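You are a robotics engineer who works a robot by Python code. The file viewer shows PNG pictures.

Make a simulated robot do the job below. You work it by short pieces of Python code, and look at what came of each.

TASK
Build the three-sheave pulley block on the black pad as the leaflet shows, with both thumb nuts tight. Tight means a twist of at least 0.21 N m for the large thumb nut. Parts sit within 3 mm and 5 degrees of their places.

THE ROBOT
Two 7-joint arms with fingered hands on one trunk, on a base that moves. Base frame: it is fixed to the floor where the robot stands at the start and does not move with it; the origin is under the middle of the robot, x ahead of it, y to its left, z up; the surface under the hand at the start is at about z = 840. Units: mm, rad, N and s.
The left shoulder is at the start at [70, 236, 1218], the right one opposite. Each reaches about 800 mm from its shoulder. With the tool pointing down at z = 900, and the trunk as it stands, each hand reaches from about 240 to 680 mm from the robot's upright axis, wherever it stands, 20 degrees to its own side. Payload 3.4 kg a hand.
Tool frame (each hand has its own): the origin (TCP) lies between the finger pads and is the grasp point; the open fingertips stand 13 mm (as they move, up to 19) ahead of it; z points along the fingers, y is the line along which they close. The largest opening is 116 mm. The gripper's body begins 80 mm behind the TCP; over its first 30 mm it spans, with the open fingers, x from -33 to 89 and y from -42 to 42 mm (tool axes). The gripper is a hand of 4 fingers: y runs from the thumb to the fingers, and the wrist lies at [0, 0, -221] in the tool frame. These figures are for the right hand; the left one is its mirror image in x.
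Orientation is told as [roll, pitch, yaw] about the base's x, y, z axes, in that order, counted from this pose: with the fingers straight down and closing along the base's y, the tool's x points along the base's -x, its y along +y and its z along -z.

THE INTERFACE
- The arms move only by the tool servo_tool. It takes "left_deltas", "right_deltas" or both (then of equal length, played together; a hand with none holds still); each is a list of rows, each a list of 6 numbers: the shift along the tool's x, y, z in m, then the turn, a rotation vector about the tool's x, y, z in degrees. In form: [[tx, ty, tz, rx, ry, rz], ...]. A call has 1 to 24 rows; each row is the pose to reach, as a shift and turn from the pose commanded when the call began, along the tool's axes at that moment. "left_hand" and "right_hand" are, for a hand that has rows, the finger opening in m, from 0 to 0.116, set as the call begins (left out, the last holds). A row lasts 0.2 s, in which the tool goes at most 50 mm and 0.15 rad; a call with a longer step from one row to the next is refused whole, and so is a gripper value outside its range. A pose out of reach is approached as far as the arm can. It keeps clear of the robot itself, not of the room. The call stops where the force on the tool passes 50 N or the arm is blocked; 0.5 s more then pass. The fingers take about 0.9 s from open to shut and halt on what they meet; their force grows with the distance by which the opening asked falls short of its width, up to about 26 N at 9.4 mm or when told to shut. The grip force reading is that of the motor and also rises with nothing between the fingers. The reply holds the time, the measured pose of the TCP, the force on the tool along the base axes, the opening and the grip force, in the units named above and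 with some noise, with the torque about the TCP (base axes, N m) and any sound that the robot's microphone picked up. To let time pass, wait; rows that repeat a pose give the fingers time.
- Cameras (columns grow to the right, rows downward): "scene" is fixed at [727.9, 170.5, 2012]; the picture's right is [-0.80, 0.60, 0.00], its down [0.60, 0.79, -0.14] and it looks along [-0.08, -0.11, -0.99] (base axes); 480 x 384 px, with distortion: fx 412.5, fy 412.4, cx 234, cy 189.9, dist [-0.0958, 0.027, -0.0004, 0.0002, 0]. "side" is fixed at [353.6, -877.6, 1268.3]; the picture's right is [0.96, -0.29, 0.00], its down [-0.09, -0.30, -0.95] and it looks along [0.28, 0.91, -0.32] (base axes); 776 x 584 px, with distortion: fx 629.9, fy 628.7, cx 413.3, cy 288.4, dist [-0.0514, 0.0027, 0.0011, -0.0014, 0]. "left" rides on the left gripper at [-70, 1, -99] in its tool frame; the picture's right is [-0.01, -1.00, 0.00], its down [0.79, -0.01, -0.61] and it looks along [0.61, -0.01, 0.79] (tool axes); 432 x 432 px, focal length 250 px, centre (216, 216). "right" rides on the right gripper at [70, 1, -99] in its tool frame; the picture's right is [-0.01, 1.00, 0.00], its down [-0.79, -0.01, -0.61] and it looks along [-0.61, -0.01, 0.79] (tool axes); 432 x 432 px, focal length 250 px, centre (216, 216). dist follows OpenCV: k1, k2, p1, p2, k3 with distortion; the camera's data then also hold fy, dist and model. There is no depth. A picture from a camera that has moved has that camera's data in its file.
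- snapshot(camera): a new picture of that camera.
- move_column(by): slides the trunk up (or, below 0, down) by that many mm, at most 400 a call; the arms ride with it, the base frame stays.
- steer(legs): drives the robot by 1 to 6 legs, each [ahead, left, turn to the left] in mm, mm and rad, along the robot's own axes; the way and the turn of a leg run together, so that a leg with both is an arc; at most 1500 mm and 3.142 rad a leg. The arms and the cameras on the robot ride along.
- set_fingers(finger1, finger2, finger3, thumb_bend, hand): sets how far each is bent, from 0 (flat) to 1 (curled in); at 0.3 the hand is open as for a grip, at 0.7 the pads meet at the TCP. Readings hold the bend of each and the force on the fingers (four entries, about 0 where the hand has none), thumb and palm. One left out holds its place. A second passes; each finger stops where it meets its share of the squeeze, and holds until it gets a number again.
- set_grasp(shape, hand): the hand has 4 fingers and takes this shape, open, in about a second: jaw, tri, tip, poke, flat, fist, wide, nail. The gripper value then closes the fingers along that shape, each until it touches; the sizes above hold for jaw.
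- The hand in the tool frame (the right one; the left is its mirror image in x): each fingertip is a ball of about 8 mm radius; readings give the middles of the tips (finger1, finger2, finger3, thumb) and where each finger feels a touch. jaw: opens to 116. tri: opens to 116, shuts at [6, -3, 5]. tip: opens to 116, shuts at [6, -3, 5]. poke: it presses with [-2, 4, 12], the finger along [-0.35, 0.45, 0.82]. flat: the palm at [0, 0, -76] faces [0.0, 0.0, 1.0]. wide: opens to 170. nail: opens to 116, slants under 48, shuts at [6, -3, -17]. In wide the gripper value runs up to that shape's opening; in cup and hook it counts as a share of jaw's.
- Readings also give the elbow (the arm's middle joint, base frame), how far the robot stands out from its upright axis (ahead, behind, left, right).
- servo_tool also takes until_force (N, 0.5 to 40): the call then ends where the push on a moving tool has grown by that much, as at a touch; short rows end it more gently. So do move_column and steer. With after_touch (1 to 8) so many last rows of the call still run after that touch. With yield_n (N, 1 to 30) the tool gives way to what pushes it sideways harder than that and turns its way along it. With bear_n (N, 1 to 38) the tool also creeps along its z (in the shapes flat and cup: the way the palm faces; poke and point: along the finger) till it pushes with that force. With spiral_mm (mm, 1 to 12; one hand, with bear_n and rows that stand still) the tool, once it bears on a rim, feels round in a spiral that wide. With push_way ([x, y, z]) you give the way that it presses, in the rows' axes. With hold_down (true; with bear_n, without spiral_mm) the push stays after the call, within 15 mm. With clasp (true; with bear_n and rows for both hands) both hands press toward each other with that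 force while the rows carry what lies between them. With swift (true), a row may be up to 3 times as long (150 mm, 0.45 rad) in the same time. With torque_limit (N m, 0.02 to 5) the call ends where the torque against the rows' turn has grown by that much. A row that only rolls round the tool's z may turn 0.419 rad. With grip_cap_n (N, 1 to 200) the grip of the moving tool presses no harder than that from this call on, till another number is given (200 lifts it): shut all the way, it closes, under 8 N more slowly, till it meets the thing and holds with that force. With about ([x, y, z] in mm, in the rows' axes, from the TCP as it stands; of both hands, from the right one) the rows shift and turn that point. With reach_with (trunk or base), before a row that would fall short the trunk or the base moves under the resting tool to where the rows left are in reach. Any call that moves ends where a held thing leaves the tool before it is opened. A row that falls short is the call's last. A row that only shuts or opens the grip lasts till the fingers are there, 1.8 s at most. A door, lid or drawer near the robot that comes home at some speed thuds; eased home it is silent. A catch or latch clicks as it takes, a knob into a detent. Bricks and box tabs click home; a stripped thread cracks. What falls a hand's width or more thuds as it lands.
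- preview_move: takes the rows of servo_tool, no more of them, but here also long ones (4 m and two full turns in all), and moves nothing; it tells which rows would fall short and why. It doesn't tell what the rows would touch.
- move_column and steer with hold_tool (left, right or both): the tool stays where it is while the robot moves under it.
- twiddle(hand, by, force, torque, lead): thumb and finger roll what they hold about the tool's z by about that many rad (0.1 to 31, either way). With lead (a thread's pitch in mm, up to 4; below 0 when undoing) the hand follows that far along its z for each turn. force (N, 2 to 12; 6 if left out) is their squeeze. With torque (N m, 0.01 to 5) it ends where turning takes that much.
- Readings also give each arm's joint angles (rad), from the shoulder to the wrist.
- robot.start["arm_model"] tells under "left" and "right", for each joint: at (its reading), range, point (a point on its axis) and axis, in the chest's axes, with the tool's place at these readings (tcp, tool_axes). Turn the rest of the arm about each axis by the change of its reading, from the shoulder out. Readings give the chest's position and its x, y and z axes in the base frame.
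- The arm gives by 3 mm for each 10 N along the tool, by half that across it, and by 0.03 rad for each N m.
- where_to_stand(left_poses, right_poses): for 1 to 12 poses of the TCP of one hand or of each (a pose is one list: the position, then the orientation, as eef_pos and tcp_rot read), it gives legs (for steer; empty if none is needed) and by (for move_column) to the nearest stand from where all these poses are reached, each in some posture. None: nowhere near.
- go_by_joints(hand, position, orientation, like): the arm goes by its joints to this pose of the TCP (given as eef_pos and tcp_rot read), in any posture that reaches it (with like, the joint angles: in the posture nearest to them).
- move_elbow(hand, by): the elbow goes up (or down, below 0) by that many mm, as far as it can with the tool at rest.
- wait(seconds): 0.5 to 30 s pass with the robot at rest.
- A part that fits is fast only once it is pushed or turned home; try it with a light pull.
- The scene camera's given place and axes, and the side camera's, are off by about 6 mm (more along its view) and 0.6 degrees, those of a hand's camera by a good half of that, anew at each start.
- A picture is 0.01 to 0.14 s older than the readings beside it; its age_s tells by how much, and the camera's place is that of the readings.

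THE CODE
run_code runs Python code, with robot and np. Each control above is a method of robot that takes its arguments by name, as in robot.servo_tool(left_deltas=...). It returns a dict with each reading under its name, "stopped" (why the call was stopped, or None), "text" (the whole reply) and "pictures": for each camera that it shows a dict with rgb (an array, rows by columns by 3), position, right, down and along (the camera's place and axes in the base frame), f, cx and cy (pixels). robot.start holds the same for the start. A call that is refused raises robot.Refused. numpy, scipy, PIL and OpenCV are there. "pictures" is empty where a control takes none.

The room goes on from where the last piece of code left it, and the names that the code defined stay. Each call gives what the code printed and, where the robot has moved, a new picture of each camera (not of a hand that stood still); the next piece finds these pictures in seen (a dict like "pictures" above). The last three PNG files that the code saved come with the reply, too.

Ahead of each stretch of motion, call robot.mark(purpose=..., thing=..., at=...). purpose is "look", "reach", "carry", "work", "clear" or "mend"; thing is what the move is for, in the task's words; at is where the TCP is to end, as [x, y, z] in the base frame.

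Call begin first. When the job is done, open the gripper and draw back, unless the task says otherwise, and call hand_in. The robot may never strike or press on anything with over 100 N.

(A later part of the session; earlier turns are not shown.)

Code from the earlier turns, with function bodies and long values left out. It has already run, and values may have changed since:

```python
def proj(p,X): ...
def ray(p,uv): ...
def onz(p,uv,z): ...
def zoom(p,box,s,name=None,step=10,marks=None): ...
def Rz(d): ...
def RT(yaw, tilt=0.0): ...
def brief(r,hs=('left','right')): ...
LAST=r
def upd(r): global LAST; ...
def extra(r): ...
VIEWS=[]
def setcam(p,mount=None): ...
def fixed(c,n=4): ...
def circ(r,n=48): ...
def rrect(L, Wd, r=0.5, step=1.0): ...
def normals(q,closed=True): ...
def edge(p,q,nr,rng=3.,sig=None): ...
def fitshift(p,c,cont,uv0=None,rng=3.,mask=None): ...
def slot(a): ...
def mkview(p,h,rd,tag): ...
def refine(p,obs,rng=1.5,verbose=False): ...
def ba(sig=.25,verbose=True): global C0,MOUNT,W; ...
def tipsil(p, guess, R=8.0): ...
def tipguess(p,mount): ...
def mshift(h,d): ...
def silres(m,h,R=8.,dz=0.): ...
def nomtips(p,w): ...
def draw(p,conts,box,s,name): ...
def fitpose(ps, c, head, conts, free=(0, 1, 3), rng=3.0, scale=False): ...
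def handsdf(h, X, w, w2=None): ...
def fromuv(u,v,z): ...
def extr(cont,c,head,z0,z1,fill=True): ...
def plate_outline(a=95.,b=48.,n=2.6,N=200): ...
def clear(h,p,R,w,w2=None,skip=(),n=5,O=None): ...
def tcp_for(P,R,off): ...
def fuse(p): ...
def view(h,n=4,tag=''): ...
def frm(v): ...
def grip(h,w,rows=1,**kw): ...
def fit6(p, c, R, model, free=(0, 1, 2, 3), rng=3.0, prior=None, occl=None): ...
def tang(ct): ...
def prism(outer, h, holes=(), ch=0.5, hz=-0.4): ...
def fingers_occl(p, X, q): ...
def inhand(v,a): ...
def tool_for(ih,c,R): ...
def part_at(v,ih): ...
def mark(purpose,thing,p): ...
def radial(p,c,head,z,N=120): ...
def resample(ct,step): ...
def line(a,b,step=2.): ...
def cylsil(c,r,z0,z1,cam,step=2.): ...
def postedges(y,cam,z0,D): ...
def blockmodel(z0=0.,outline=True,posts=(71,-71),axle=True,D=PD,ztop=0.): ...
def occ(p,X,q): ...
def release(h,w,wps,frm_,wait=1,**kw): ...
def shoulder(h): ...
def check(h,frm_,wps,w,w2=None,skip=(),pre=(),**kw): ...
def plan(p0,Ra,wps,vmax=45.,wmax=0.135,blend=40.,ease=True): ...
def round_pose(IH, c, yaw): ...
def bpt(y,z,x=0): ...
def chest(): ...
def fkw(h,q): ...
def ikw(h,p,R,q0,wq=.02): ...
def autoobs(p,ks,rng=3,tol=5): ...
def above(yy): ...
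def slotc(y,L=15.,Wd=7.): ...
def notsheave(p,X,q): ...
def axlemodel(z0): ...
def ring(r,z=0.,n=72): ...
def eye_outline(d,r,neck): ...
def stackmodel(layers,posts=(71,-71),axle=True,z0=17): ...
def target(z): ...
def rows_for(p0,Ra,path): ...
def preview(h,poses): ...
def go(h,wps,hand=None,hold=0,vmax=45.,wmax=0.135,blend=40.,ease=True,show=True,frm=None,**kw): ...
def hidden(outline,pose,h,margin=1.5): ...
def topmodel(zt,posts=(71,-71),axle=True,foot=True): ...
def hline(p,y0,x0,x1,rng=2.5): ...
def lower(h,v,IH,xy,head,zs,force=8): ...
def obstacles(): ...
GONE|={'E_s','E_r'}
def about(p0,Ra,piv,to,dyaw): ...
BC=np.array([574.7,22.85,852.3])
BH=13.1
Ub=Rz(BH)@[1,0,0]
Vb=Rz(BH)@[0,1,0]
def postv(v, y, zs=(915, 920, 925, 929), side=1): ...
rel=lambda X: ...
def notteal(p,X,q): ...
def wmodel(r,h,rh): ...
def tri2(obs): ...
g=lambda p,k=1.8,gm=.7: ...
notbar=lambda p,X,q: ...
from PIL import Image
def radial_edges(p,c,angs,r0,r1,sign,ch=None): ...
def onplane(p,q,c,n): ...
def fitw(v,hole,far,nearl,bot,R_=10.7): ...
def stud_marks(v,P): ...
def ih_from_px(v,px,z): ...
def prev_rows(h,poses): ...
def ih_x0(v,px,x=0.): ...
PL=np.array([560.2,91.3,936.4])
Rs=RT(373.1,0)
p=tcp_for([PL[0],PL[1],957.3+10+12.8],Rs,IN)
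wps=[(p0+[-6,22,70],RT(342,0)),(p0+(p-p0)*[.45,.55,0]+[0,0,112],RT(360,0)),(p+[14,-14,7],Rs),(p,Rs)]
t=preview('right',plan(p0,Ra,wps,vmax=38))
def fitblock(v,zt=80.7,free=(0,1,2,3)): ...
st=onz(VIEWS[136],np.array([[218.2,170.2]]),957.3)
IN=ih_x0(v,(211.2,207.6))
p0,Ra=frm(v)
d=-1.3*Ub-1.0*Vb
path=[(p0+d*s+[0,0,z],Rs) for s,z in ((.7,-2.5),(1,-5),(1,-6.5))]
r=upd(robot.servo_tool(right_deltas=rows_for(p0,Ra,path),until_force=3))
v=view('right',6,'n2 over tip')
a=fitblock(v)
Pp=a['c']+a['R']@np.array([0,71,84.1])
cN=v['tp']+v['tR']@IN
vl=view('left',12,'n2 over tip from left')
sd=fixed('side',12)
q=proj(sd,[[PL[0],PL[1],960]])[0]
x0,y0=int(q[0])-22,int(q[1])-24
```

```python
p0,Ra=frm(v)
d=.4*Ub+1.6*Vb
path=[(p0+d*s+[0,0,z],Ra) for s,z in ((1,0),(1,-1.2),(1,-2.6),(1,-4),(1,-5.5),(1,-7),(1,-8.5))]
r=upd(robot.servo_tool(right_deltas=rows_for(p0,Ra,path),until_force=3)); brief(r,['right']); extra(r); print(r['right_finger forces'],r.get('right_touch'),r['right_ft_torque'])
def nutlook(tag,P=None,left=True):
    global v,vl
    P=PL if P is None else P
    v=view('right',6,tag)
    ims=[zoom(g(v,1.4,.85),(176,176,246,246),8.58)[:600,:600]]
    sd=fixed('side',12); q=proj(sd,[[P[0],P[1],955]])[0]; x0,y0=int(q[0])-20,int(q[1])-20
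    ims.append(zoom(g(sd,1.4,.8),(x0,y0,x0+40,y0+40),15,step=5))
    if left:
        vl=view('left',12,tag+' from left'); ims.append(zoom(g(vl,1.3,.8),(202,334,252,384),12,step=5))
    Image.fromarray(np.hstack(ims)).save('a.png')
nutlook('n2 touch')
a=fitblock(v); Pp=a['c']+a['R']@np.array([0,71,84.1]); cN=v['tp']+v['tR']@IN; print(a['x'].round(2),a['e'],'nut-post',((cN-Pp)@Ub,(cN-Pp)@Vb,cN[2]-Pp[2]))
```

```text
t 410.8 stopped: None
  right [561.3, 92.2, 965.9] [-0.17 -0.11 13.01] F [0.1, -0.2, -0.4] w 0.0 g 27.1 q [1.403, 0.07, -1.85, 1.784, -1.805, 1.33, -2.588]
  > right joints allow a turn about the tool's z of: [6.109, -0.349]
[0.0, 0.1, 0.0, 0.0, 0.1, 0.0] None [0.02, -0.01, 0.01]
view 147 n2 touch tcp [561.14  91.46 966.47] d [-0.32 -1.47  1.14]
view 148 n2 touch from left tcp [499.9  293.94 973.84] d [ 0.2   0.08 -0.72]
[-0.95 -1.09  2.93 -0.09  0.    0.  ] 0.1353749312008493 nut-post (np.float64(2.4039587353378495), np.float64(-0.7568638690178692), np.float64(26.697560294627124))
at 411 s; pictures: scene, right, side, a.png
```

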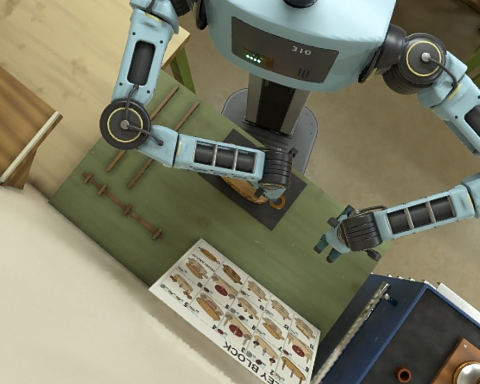

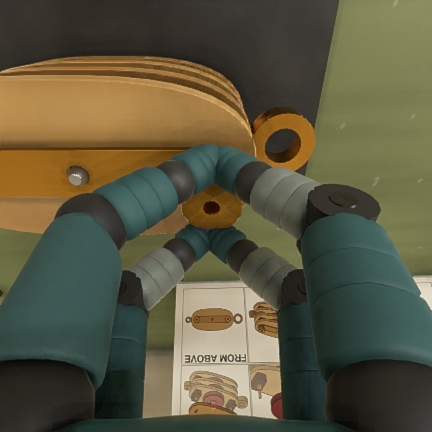

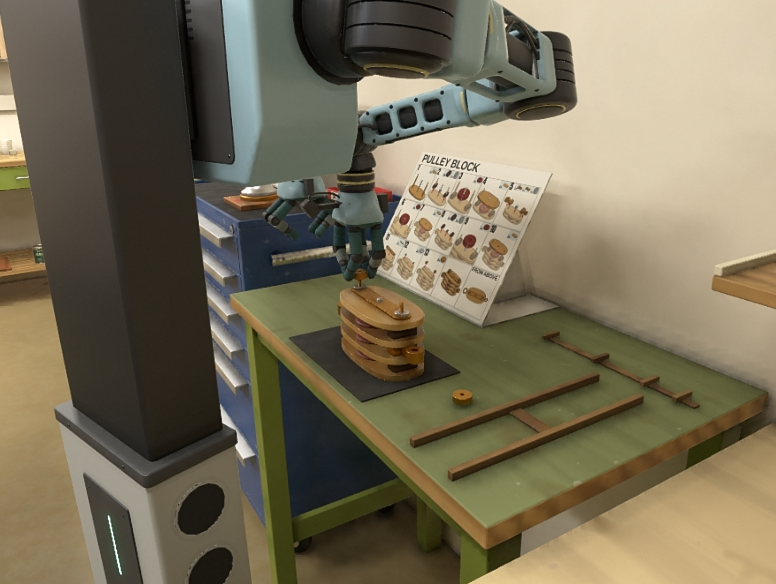

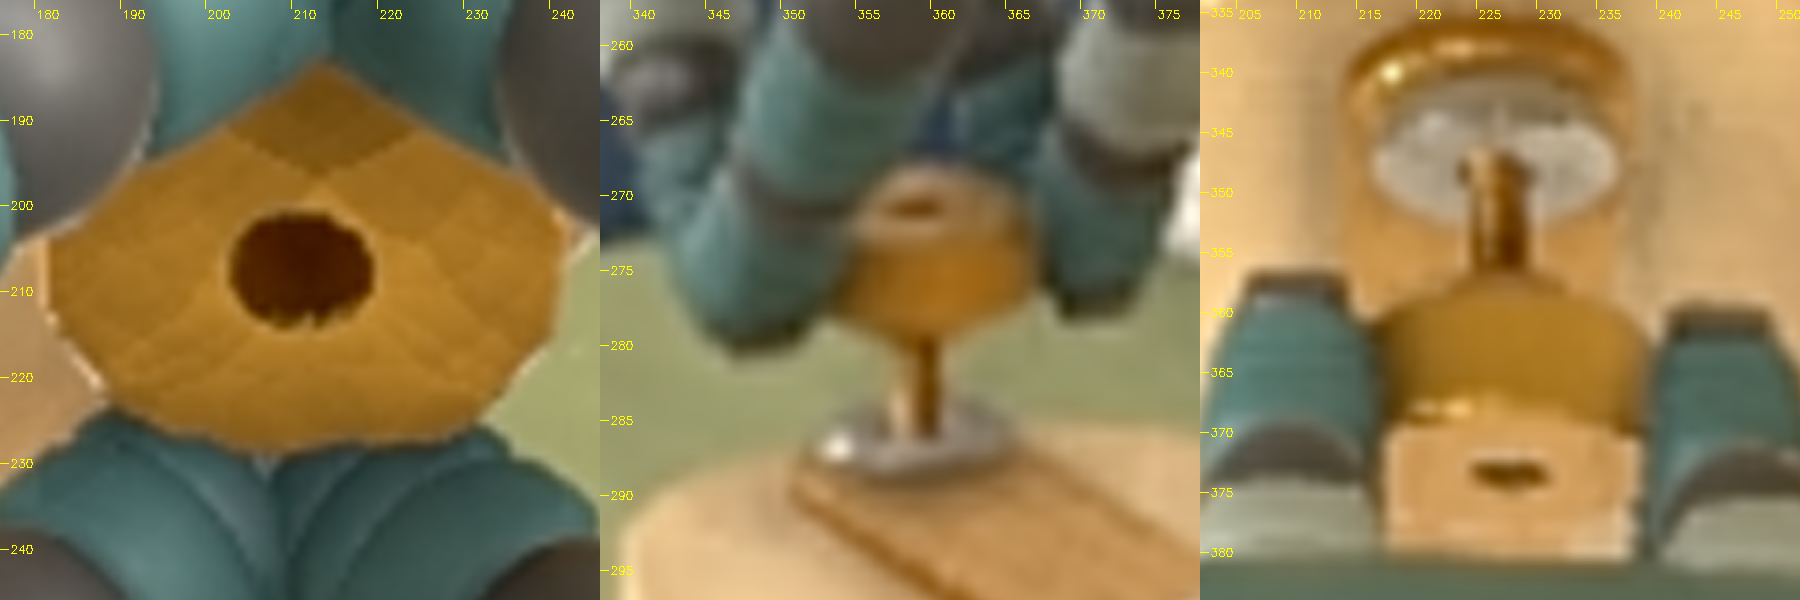

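```python
p0,Ra=frm(v)
path=[(p0+[0,0,z],Ra) for z in (-1.2,-2.6,-4,-5.5,-7,-8.5,-10,-11.5,-13)]
r=upd(robot.servo_tool(right_deltas=rows_for(p0,Ra,path),until_force=3)); brief(r,['right']); extra(r); print(r['right_finger forces'],r.get('right_touch'),r['right_ft_torque'])
nutlook('n2 touch 2')
a=fitblock(v); Pp=a['c']+a['R']@np.array([0,71,84.1]); cN=v['tp']+v['tR']@IN; print(a['x'].round(2),a['e'],'nut-post',((cN-Pp)@Ub,(cN-Pp)@Vb,cN[2]-Pp[2]))
```

```text
t 413.0 stopped: stopped in row 9 (right hand): the force on the tool changed by as much as was asked; the commanded pose now lies on the row's line, as far along as the tool got
  right [561.2, 92.9, 959.2] [-0.17 -0.11 13.01] F [0.6, 0.9, -0.8] w 0.0 g 26.3 q [1.393, 0.068, -1.864, 1.777, -1.817, 1.318, -2.59]
  > right joints allow a turn about the tool's z of: [6.109, -0.349]
  > stopped in row 9 (right hand): the force on the tool changed by as much as was asked; the commanded pose now lies on the row's line, as far along as the tool got
[0.0, 0.0, 0.0, 0.0, 0.0, 0.0] None [0.04, 0.04, 0.02]
view 149 n2 touch 2 tcp [560.69  92.44 959.37] d [-1.02 -0.92  0.35]
view 150 n2 touch 2 from left tcp [500.09 294.23 973.59] d [ 0.19  0.06 -0.81]
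[-1.54 -0.65  2.65  0.11  0.    0.  ] 0.13727025911608318 nut-post (np.float64(2.90651894613636), np.float64(-0.2647580268105689), np.float64(19.880757886168453))
at 413 s; pictures: scene, right, side, a.png
```

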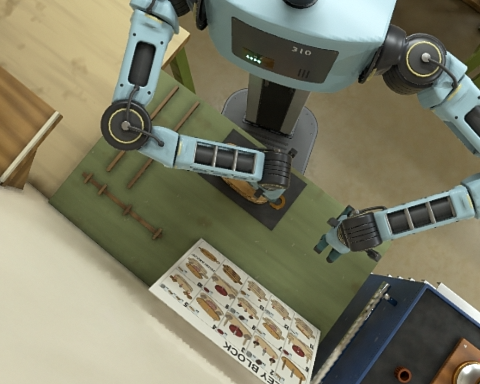

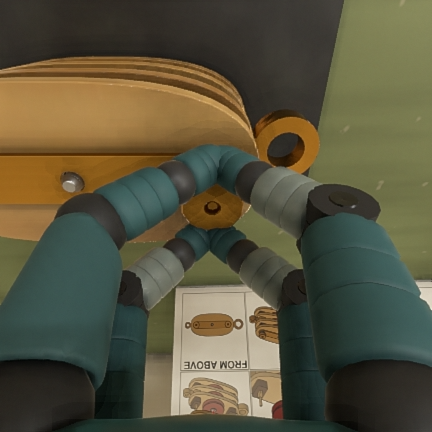

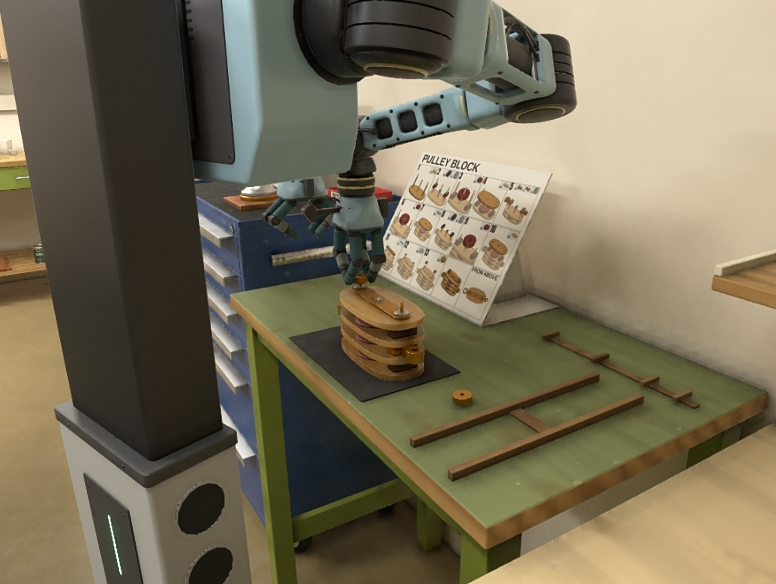

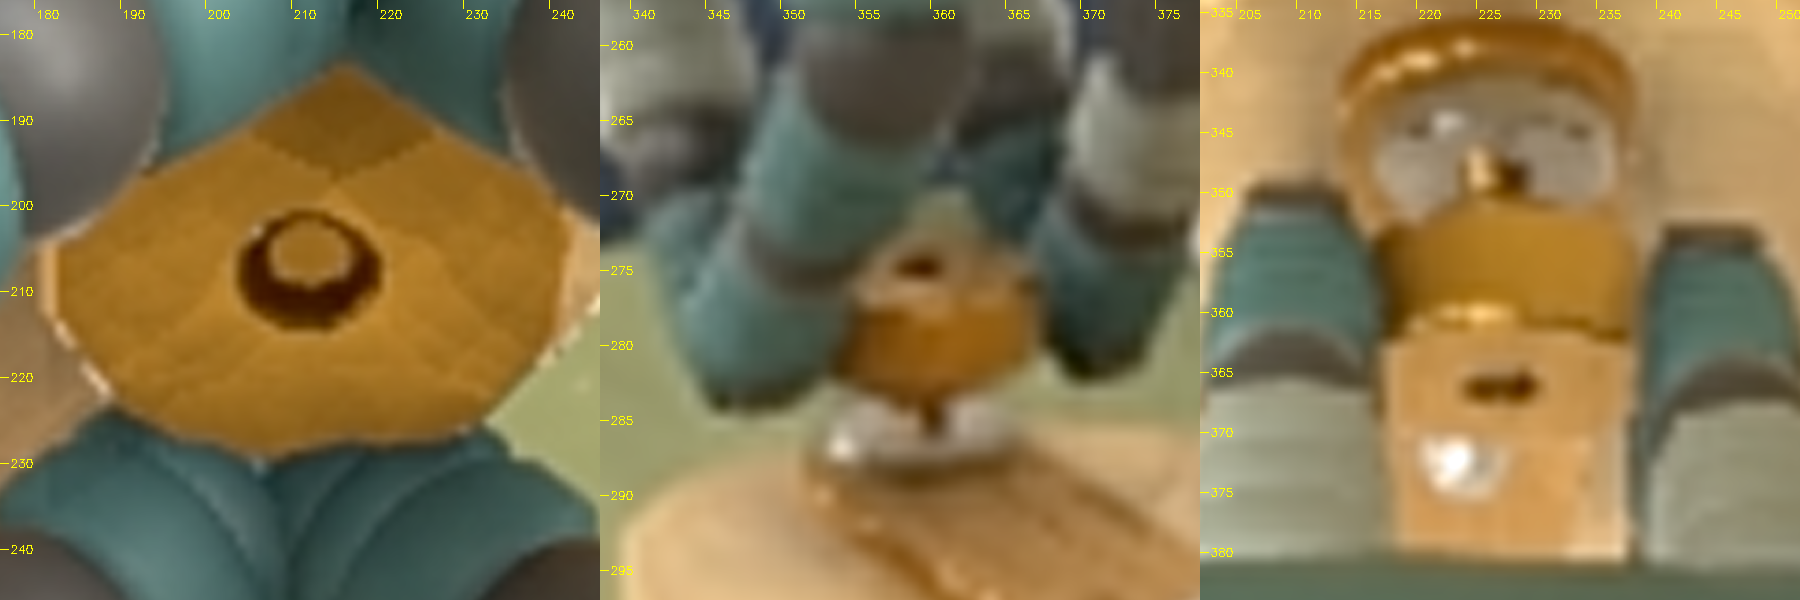

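```python
def stroke_rows(total,step=23.5,dz=0.):
    sg=np.sign(total); T=abs(total)
    w=np.r_[.45,.8,np.ones(max(0,int(np.ceil(T/step-.45-.8-.7-.35)))),.7,.35]
    a=np.cumsum(w)/w.sum()*T
    return [[0,0,float(dz*x/T/1000),0,0,float(sg*x)] for x in a]
mark('work','thumb nut',[PL[0],PL[1],953.5])
z0=v['tp'][2]
r=upd(robot.servo_tool(right_deltas=stroke_rows(300),bear_n=4,torque_limit=.15)); brief(r,['right']); extra(r); print(r['right_finger forces'],r.get('right_touch'),r['right_ft_torque'],r['right_fingertips'])
nutlook('n2 stroke 1')
print('dz',v['tp'][2]-z0)
```

```text
t 416.8 stopped: None
  right [559.2, 91.9, 957.5] [-0.23  0.11 72.65] F [-0.2, 2.7, 1.8] w 0.0 g 26.2 q [0.799, 0.094, -1.374, 1.772, -2.323, 1.787, 2.396]
  > right joints allow a turn about the tool's z of: [0.873, -5.585]
[0.0, 0.0, 0.0, 0.0, 0.1, 0.0] None [0.02, 0.02, 0.03] [[19.0, 5.4, 4.3], [-19.0, 1.2, 1.4], [-18.8, -4.7, 5.3], [19.3, -1.2, 2.7]]
view 151 n2 stroke 1 tcp [559.92  92.01 957.34] d [ 1.43  0.22 -0.32]
view 152 n2 stroke 1 from left tcp [499.85 294.04 973.74] d [ 0.1   0.07 -0.72]
dz -2.0349262361297633
at 417 s; pictures: scene, right, side, a.png
```

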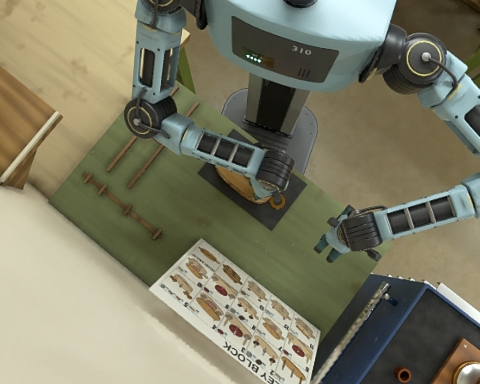

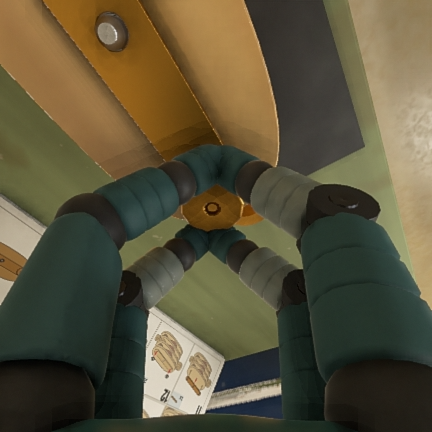

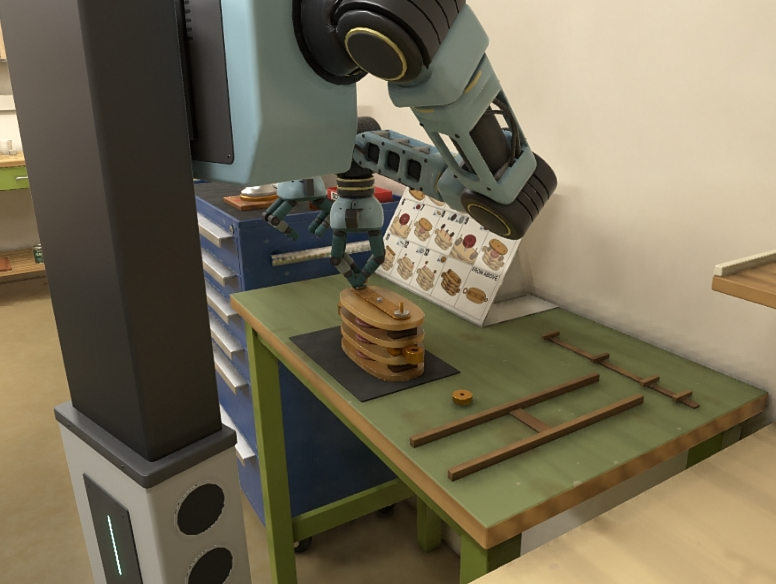

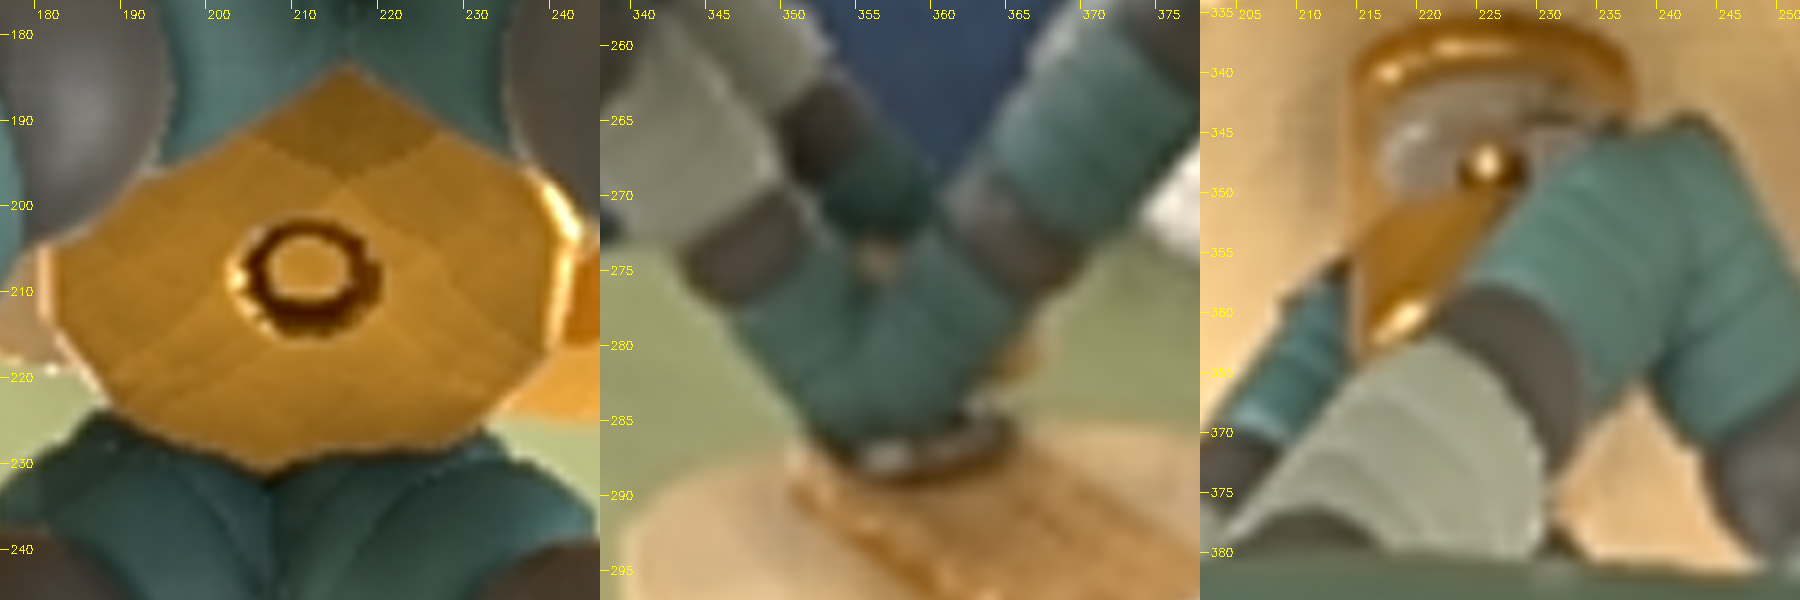

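```python
print('elbow',LAST['right_elbow'])
def back(total,opening=20,shift=(0,0,0)):
    sh=np.array(shift,float)/1000
    rows=[[0,0,0,0,0,0]]+[[*(float(x) for x in sh*min(1,(i+1)/3)),0,0,rw[5]] for i,rw in enumerate(stroke_rows(-total))]
    r=upd(robot.servo_tool(right_deltas=rows,right_hand=opening/1000,torque_limit=.25)); brief(r,['right']); extra(r); print('  ff',r['right_finger forces'],'elbow',r['right_elbow']); return r
r=back(300,shift=(0,0,-.8))
nutlook('n2 back 1')
```

```text
elbow [692.1, -183.8, 1135.7]
t 421.1 stopped: None
  right [560.5, 92.6, 957.8] [-0.29 -0.17 13.06] F [0.1, 0.4, -0.3] w 20.7 g 0.0 q [1.447, 0.044, -1.915, 1.77, -1.772, 1.264, -2.576]
  > right joints allow a turn about the tool's z of: [6.109, -0.349]
  ff [0.0, 0.1, 0.0, 0.0, 0.0, 0.0] elbow [744.4, -128.2, 1277.2]
view 153 n2 back 1 tcp [560.91  92.16 957.9 ] d [ 0.82 -0.89  0.19]
view 154 n2 back 1 from left tcp [499.95 293.84 973.89] d [ 0.1   0.08 -0.82]
at 421 s; pictures: scene, right, side, a.png
```

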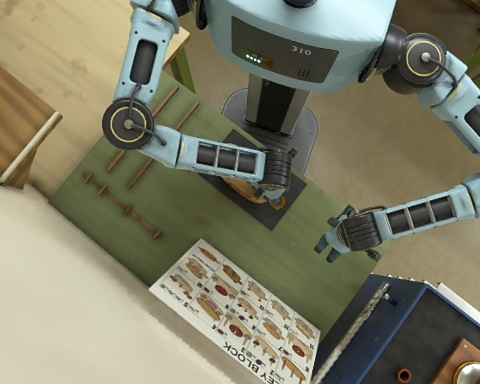

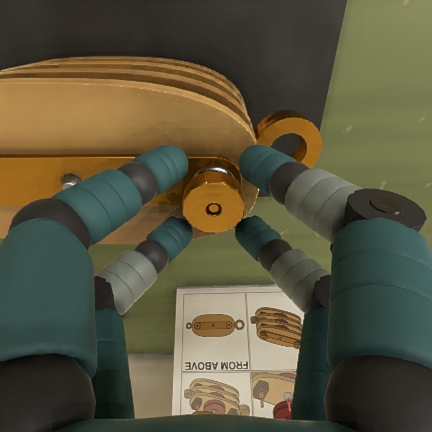

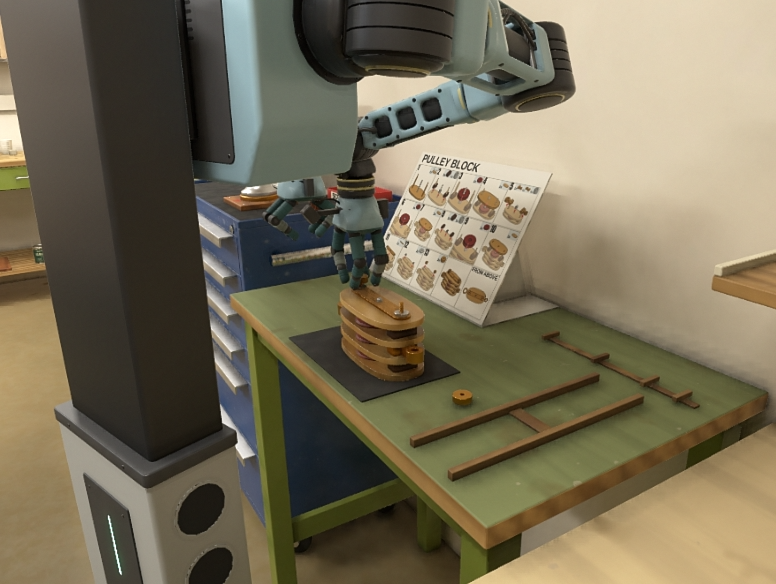

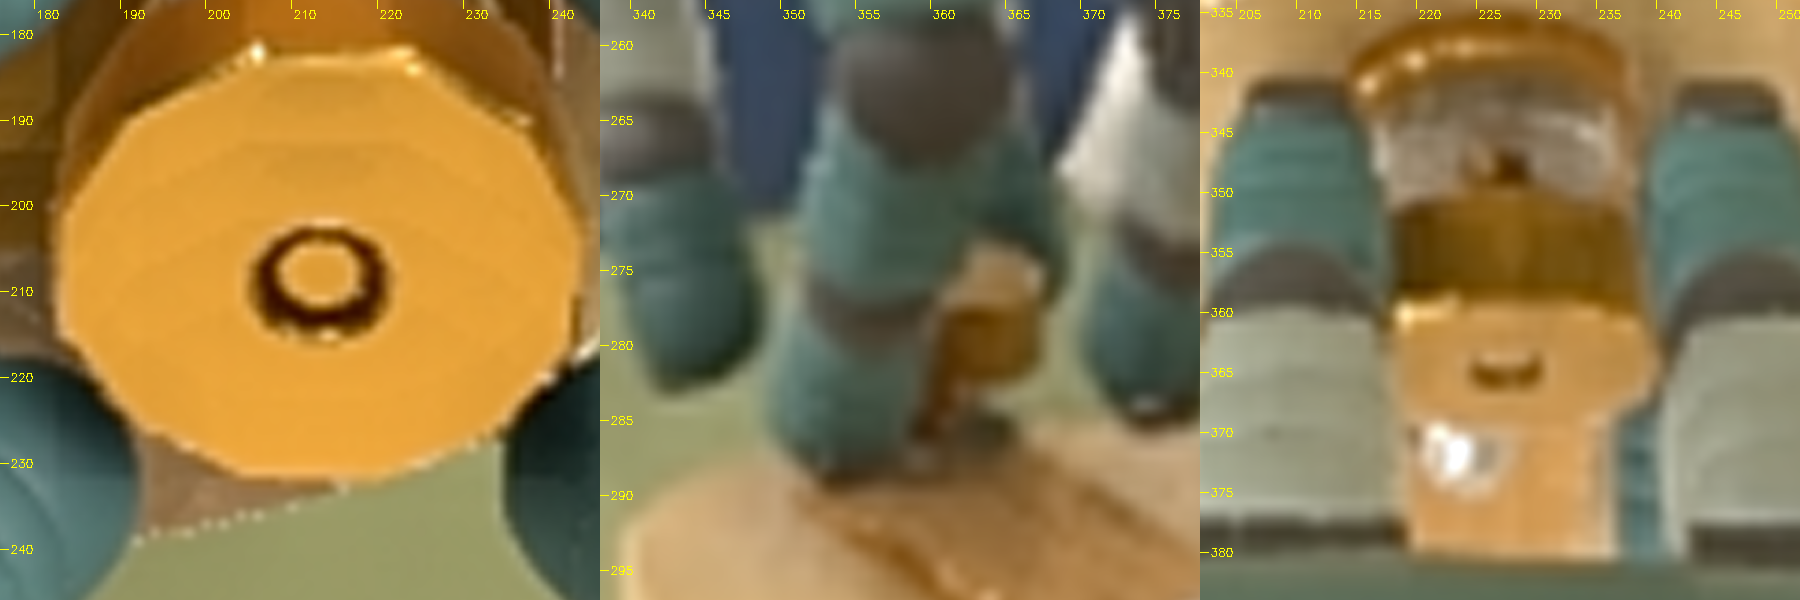

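```python
def turn(total,dz=.85,tl=.15,step=23.5,cap=26,**kw):
    rows=[[0,0,0,0,0,0]]+stroke_rows(total,step,dz)
    r=upd(robot.servo_tool(right_deltas=rows,right_hand=0.,grip_cap_n=cap,torque_limit=tl,**kw)); brief(r,['right']); extra(r); print('  ff',r['right_finger forces'],'T',r['right_ft_torque'],'tips',r['right_fingertips']); return r
r=turn(300)
va=view('right',6,'n2 stroke 2')
if r['stopped'] is None:
    r=back(300)
    nutlook('n2 back 2')
zoom(g(va,1.4,.85),(176,176,246,246),8.58,'b.png')
```

```text
t 425.5 stopped: None
  right [561.6, 92.1, 957.1] [-0.46  0.29 72.99] F [-0.2, -0.4, 0.1] w 0.0 g 18.1 q [0.866, 0.105, -1.431, 1.763, -2.26, 1.74, 2.428]
  > right joints allow a turn about the tool's z of: [0.873, -5.585]
  ff [0.0, 0.0, 0.1, 0.0, 0.0, 0.0] T [-0.02, 0.01, 0.04] tips [[18.8, 4.6, 2.8], [-19.5, 4.1, 4.5], [-19.1, -1.8, 1.8], [20.4, -1.5, 2.9]]
view 155 n2 stroke 2 tcp [561.99  91.68 956.94] d [ 0.78 -0.85 -0.33]
t 429.9 stopped: None
  right [560.9, 91.7, 958.1] [-0.46 -0.29 12.89] F [0.4, -0.4, 0.3] w 19.7 g 0.0 q [1.443, 0.04, -1.918, 1.765, -1.775, 1.262, -2.576]
  > right joints allow a turn about the tool's z of: [6.109, -0.349]
  ff [0.0, 0.0, 0.0, 0.0, 0.0, 0.1] elbow [742.4, -131.0, 1278.0]
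view 156 n2 back 2 tcp [560.27  91.52 957.36] d [-1.25 -0.37 -1.48]
view 157 n2 back 2 from left tcp [499.9  293.89 973.89] d [ 0.2  -0.02 -0.82]
at 430 s; pictures: scene, side, a.png, b.png
```

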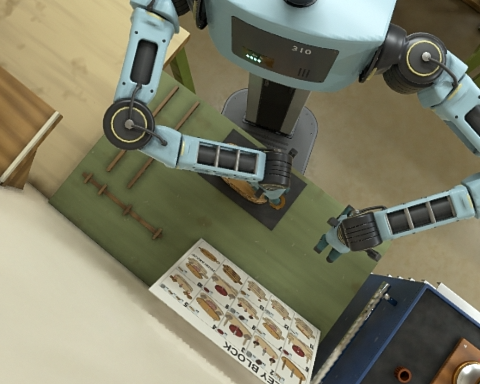

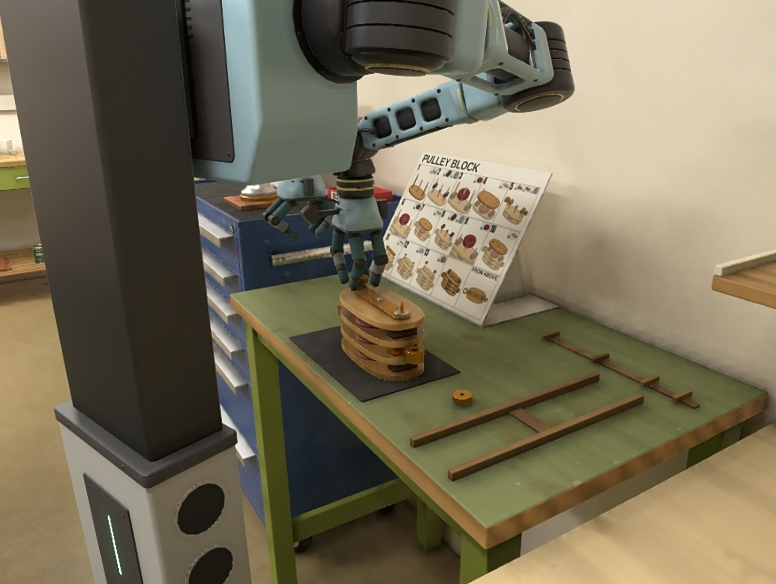

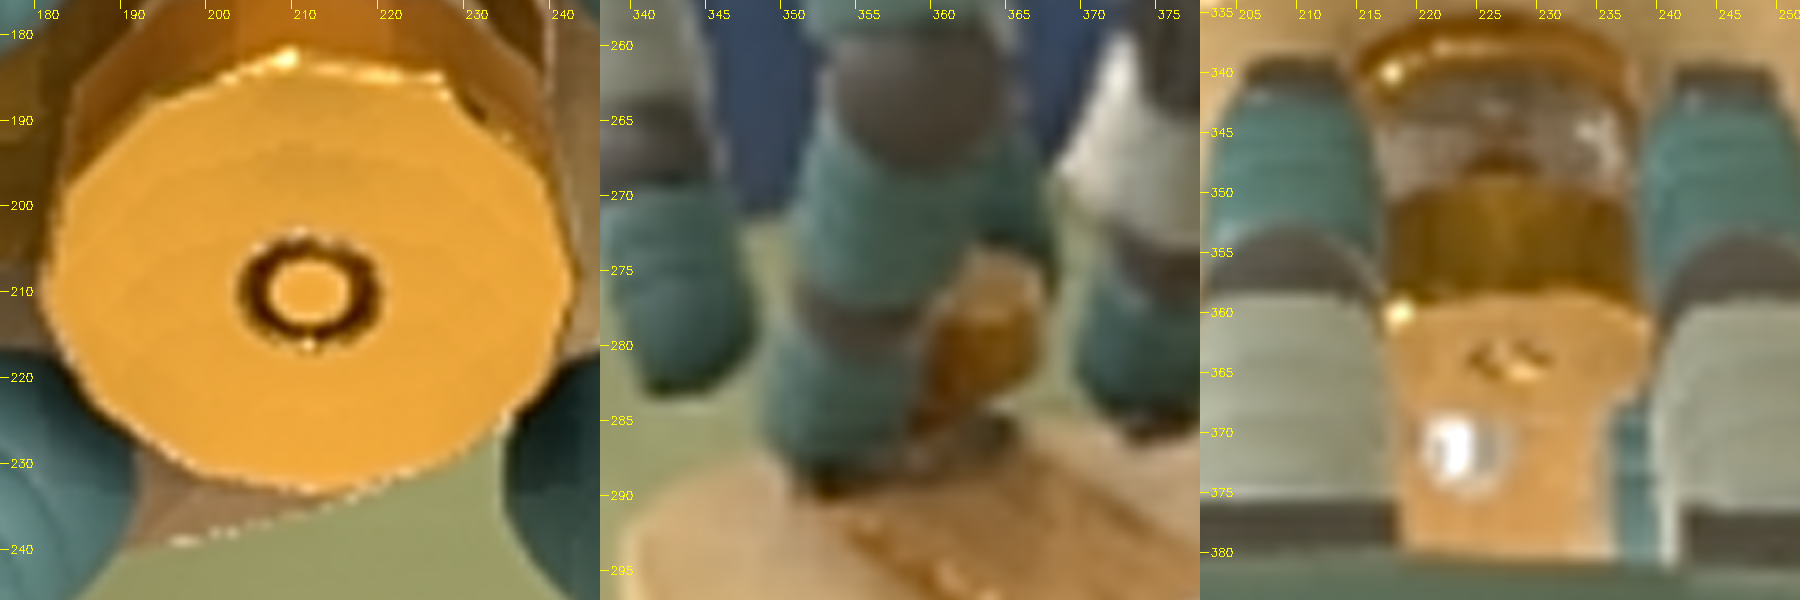

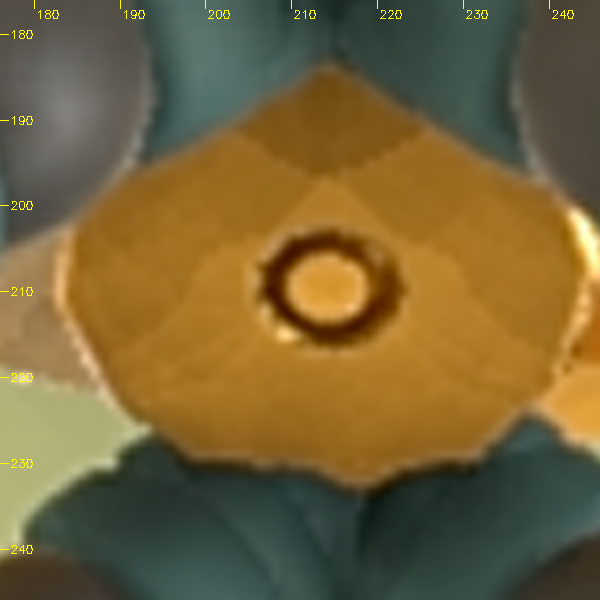

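```python
ims=[]
for k in (3,4):
    r=turn(300)
    if r['stopped'] is not None: break
    r=back(300)
    if r['stopped'] is not None: break
    nutlook(f'n2 back {k}'); ims.append(np.array(Image.open('a.png')))
if ims: Image.fromarray(np.vstack(ims)).save('a.png')
```

```text
t 434.7 stopped: None
  right [560.9, 91.3, 955.4] [-0.34 -0.11 72.71] F [0.9, -0.8, 0.2] w 0.0 g 18.2 q [0.867, 0.108, -1.442, 1.766, -2.262, 1.728, 2.44]
  > right joints allow a turn about the tool's z of: [0.873, -5.585]
  ff [0.0, 0.0, 0.0, 0.1, 0.0, 0.0] T [0.02, -0.02, 0.02] tips [[19.1, 3.0, 1.7], [-17.9, 4.5, 4.7], [-18.5, -1.9, 2.0], [20.2, -2.7, 3.0]]
t 439.0 stopped: None
  right [560.8, 91.6, 955.6] [-0.06 -0.06 12.78] F [-0.2, 0.0, 0.0] w 21.1 g 0.0 q [1.449, 0.044, -1.92, 1.77, -1.772, 1.253, -2.574]
  > right joints allow a turn about the tool's z of: [6.109, -0.349]
  ff [0.0, 0.1, 0.0, 0.1, 0.1, 0.0] elbow [742.7, -132.6, 1277.0]
view 158 n2 back 3 tcp [560.33  91.6  955.26] d [-0.93  0.01 -0.68]
view 159 n2 back 3 from left tcp [500.   293.94 973.79] d [ 0.2   0.08 -0.82]
t 443.7 stopped: None
  right [561.0, 91.2, 955.0] [-0.17  0.29 73.11] F [0.9, 2.0, -0.1] w 0.3 g 25.6 q [0.887, 0.112, -1.456, 1.763, -2.238, 1.712, 2.442]
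  > right joints allow a turn about the tool's z of: [0.873, -5.585]
  ff [0.0, 0.0, 0.0, 0.1, 0.1, 0.1] T [0.01, -0.03, 0.03] tips [[19.7, 5.0, 2.1], [-18.6, 4.6, 2.9], [-19.1, -1.1, 2.4], [18.4, -5.3, 3.3]]
t 448.2 stopped: None
  right [561.1, 91.4, 955.1] [-0.34 -0.34 13.06] F [-0.3, -0.3, -0.8] w 19.9 g 0.0 q [1.457, 0.038, -1.93, 1.77, -1.765, 1.248, -2.573]
  > right joints allow a turn about the tool's z of: [6.109, -0.349]
  ff [0.1, 0.1, 0.1, 0.1, 0.1, 0.1] elbow [742.6, -131.2, 1276.5]
view 160 n2 back 4 tcp [560.84  90.98 955.2 ] d [-0.51 -0.84  0.21]
view 161 n2 back 4 from left tcp [499.95 293.84 973.89] d [ 0.1   0.08 -0.82]
at 448 s; pictures: scene, side, a.png
```

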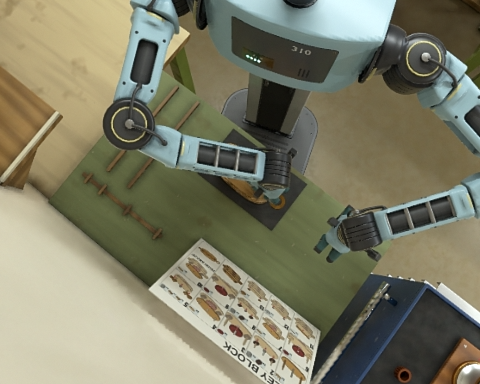

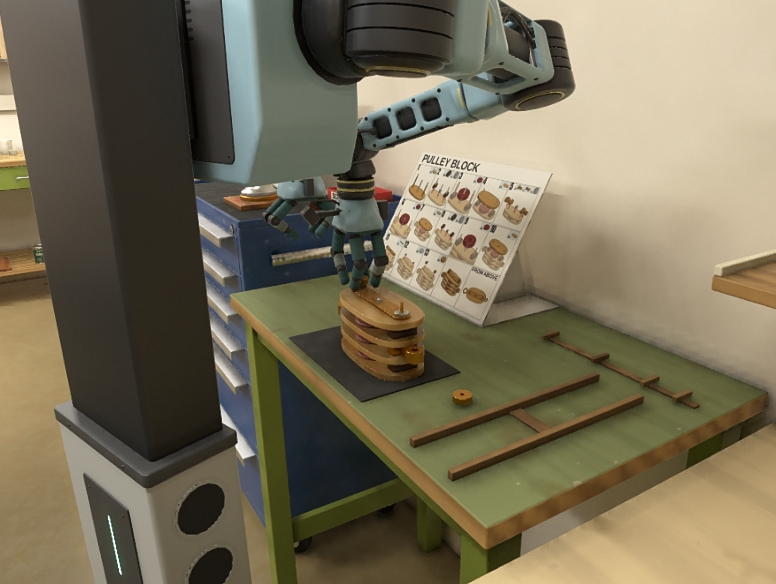

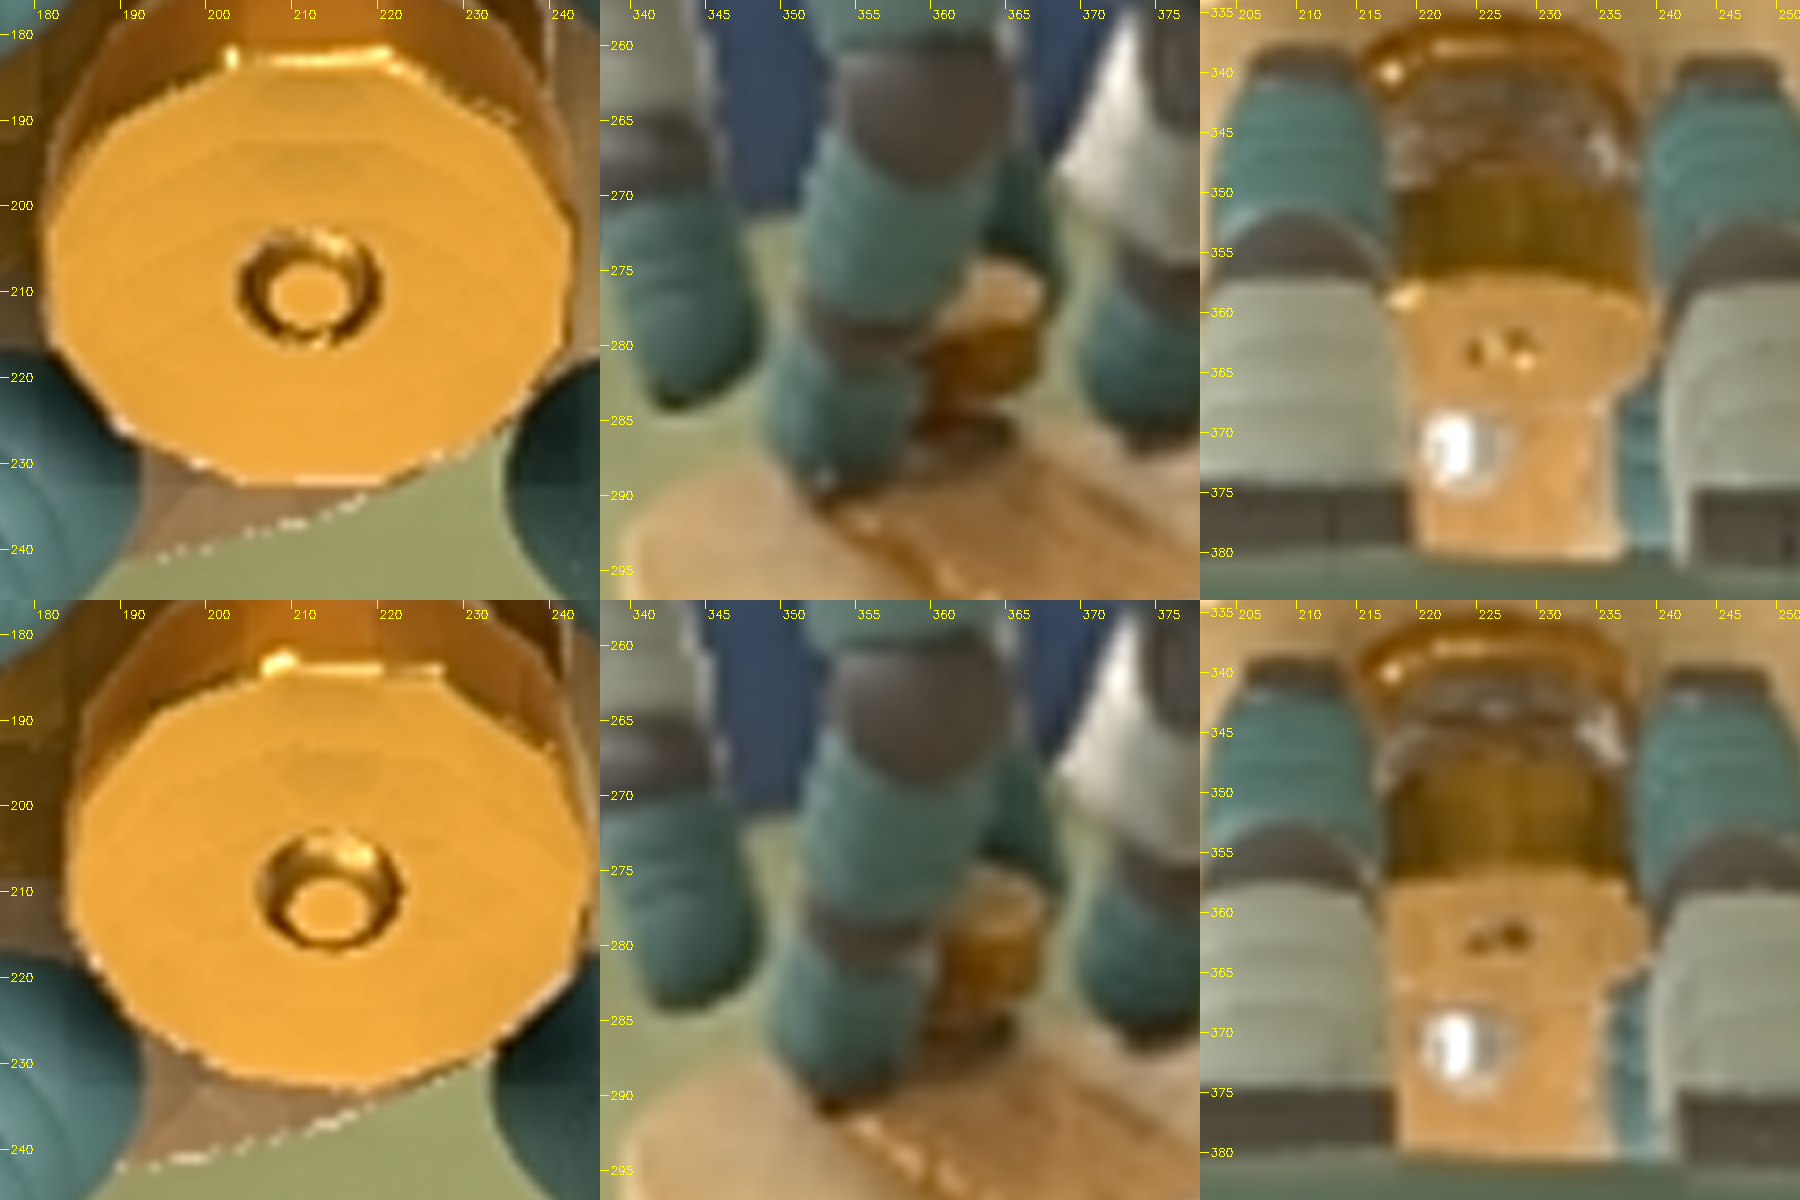

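```python
r=turn(300,tl=.11,dz=.7)
if r['stopped'] is None:
    r=back(300)
nutlook('n2 after 5')
```

```text
t 453.0 stopped: stopped in row 16 (right hand): the torque grew by the amount asked; the commanded pose is now the measured one
  right [560.8, 91.5, 953.2] [-0.17  0.52 81.47] F [0.3, -0.6, 0.4] w 0.0 g 26.7 q [0.913, 0.108, -1.48, 1.754, -2.213, 1.695, 2.306]
  > right joints allow a turn about the tool's z of: [1.047, -5.411]
  > stopped in row 16 (right hand): the torque grew by the amount asked; the commanded pose is now the measured one
  ff [0.0, 0.1, 0.0, 0.1, 0.0, 0.0] T [-0.01, 0.03, 0.05] tips [[18.6, 3.5, 2.6], [-18.9, 6.1, 3.7], [-19.2, 0.2, 1.3], [18.8, -2.0, 2.4]]
view 162 n2 after 5 tcp [561.38  91.47 953.61] d [ 1.17 -0.05  0.81]
view 163 n2 after 5 from left tcp [499.95 293.7  973.93] d [ 0.09 -0.   -0.74]
at 453 s; pictures: scene, right, side, a.png
```

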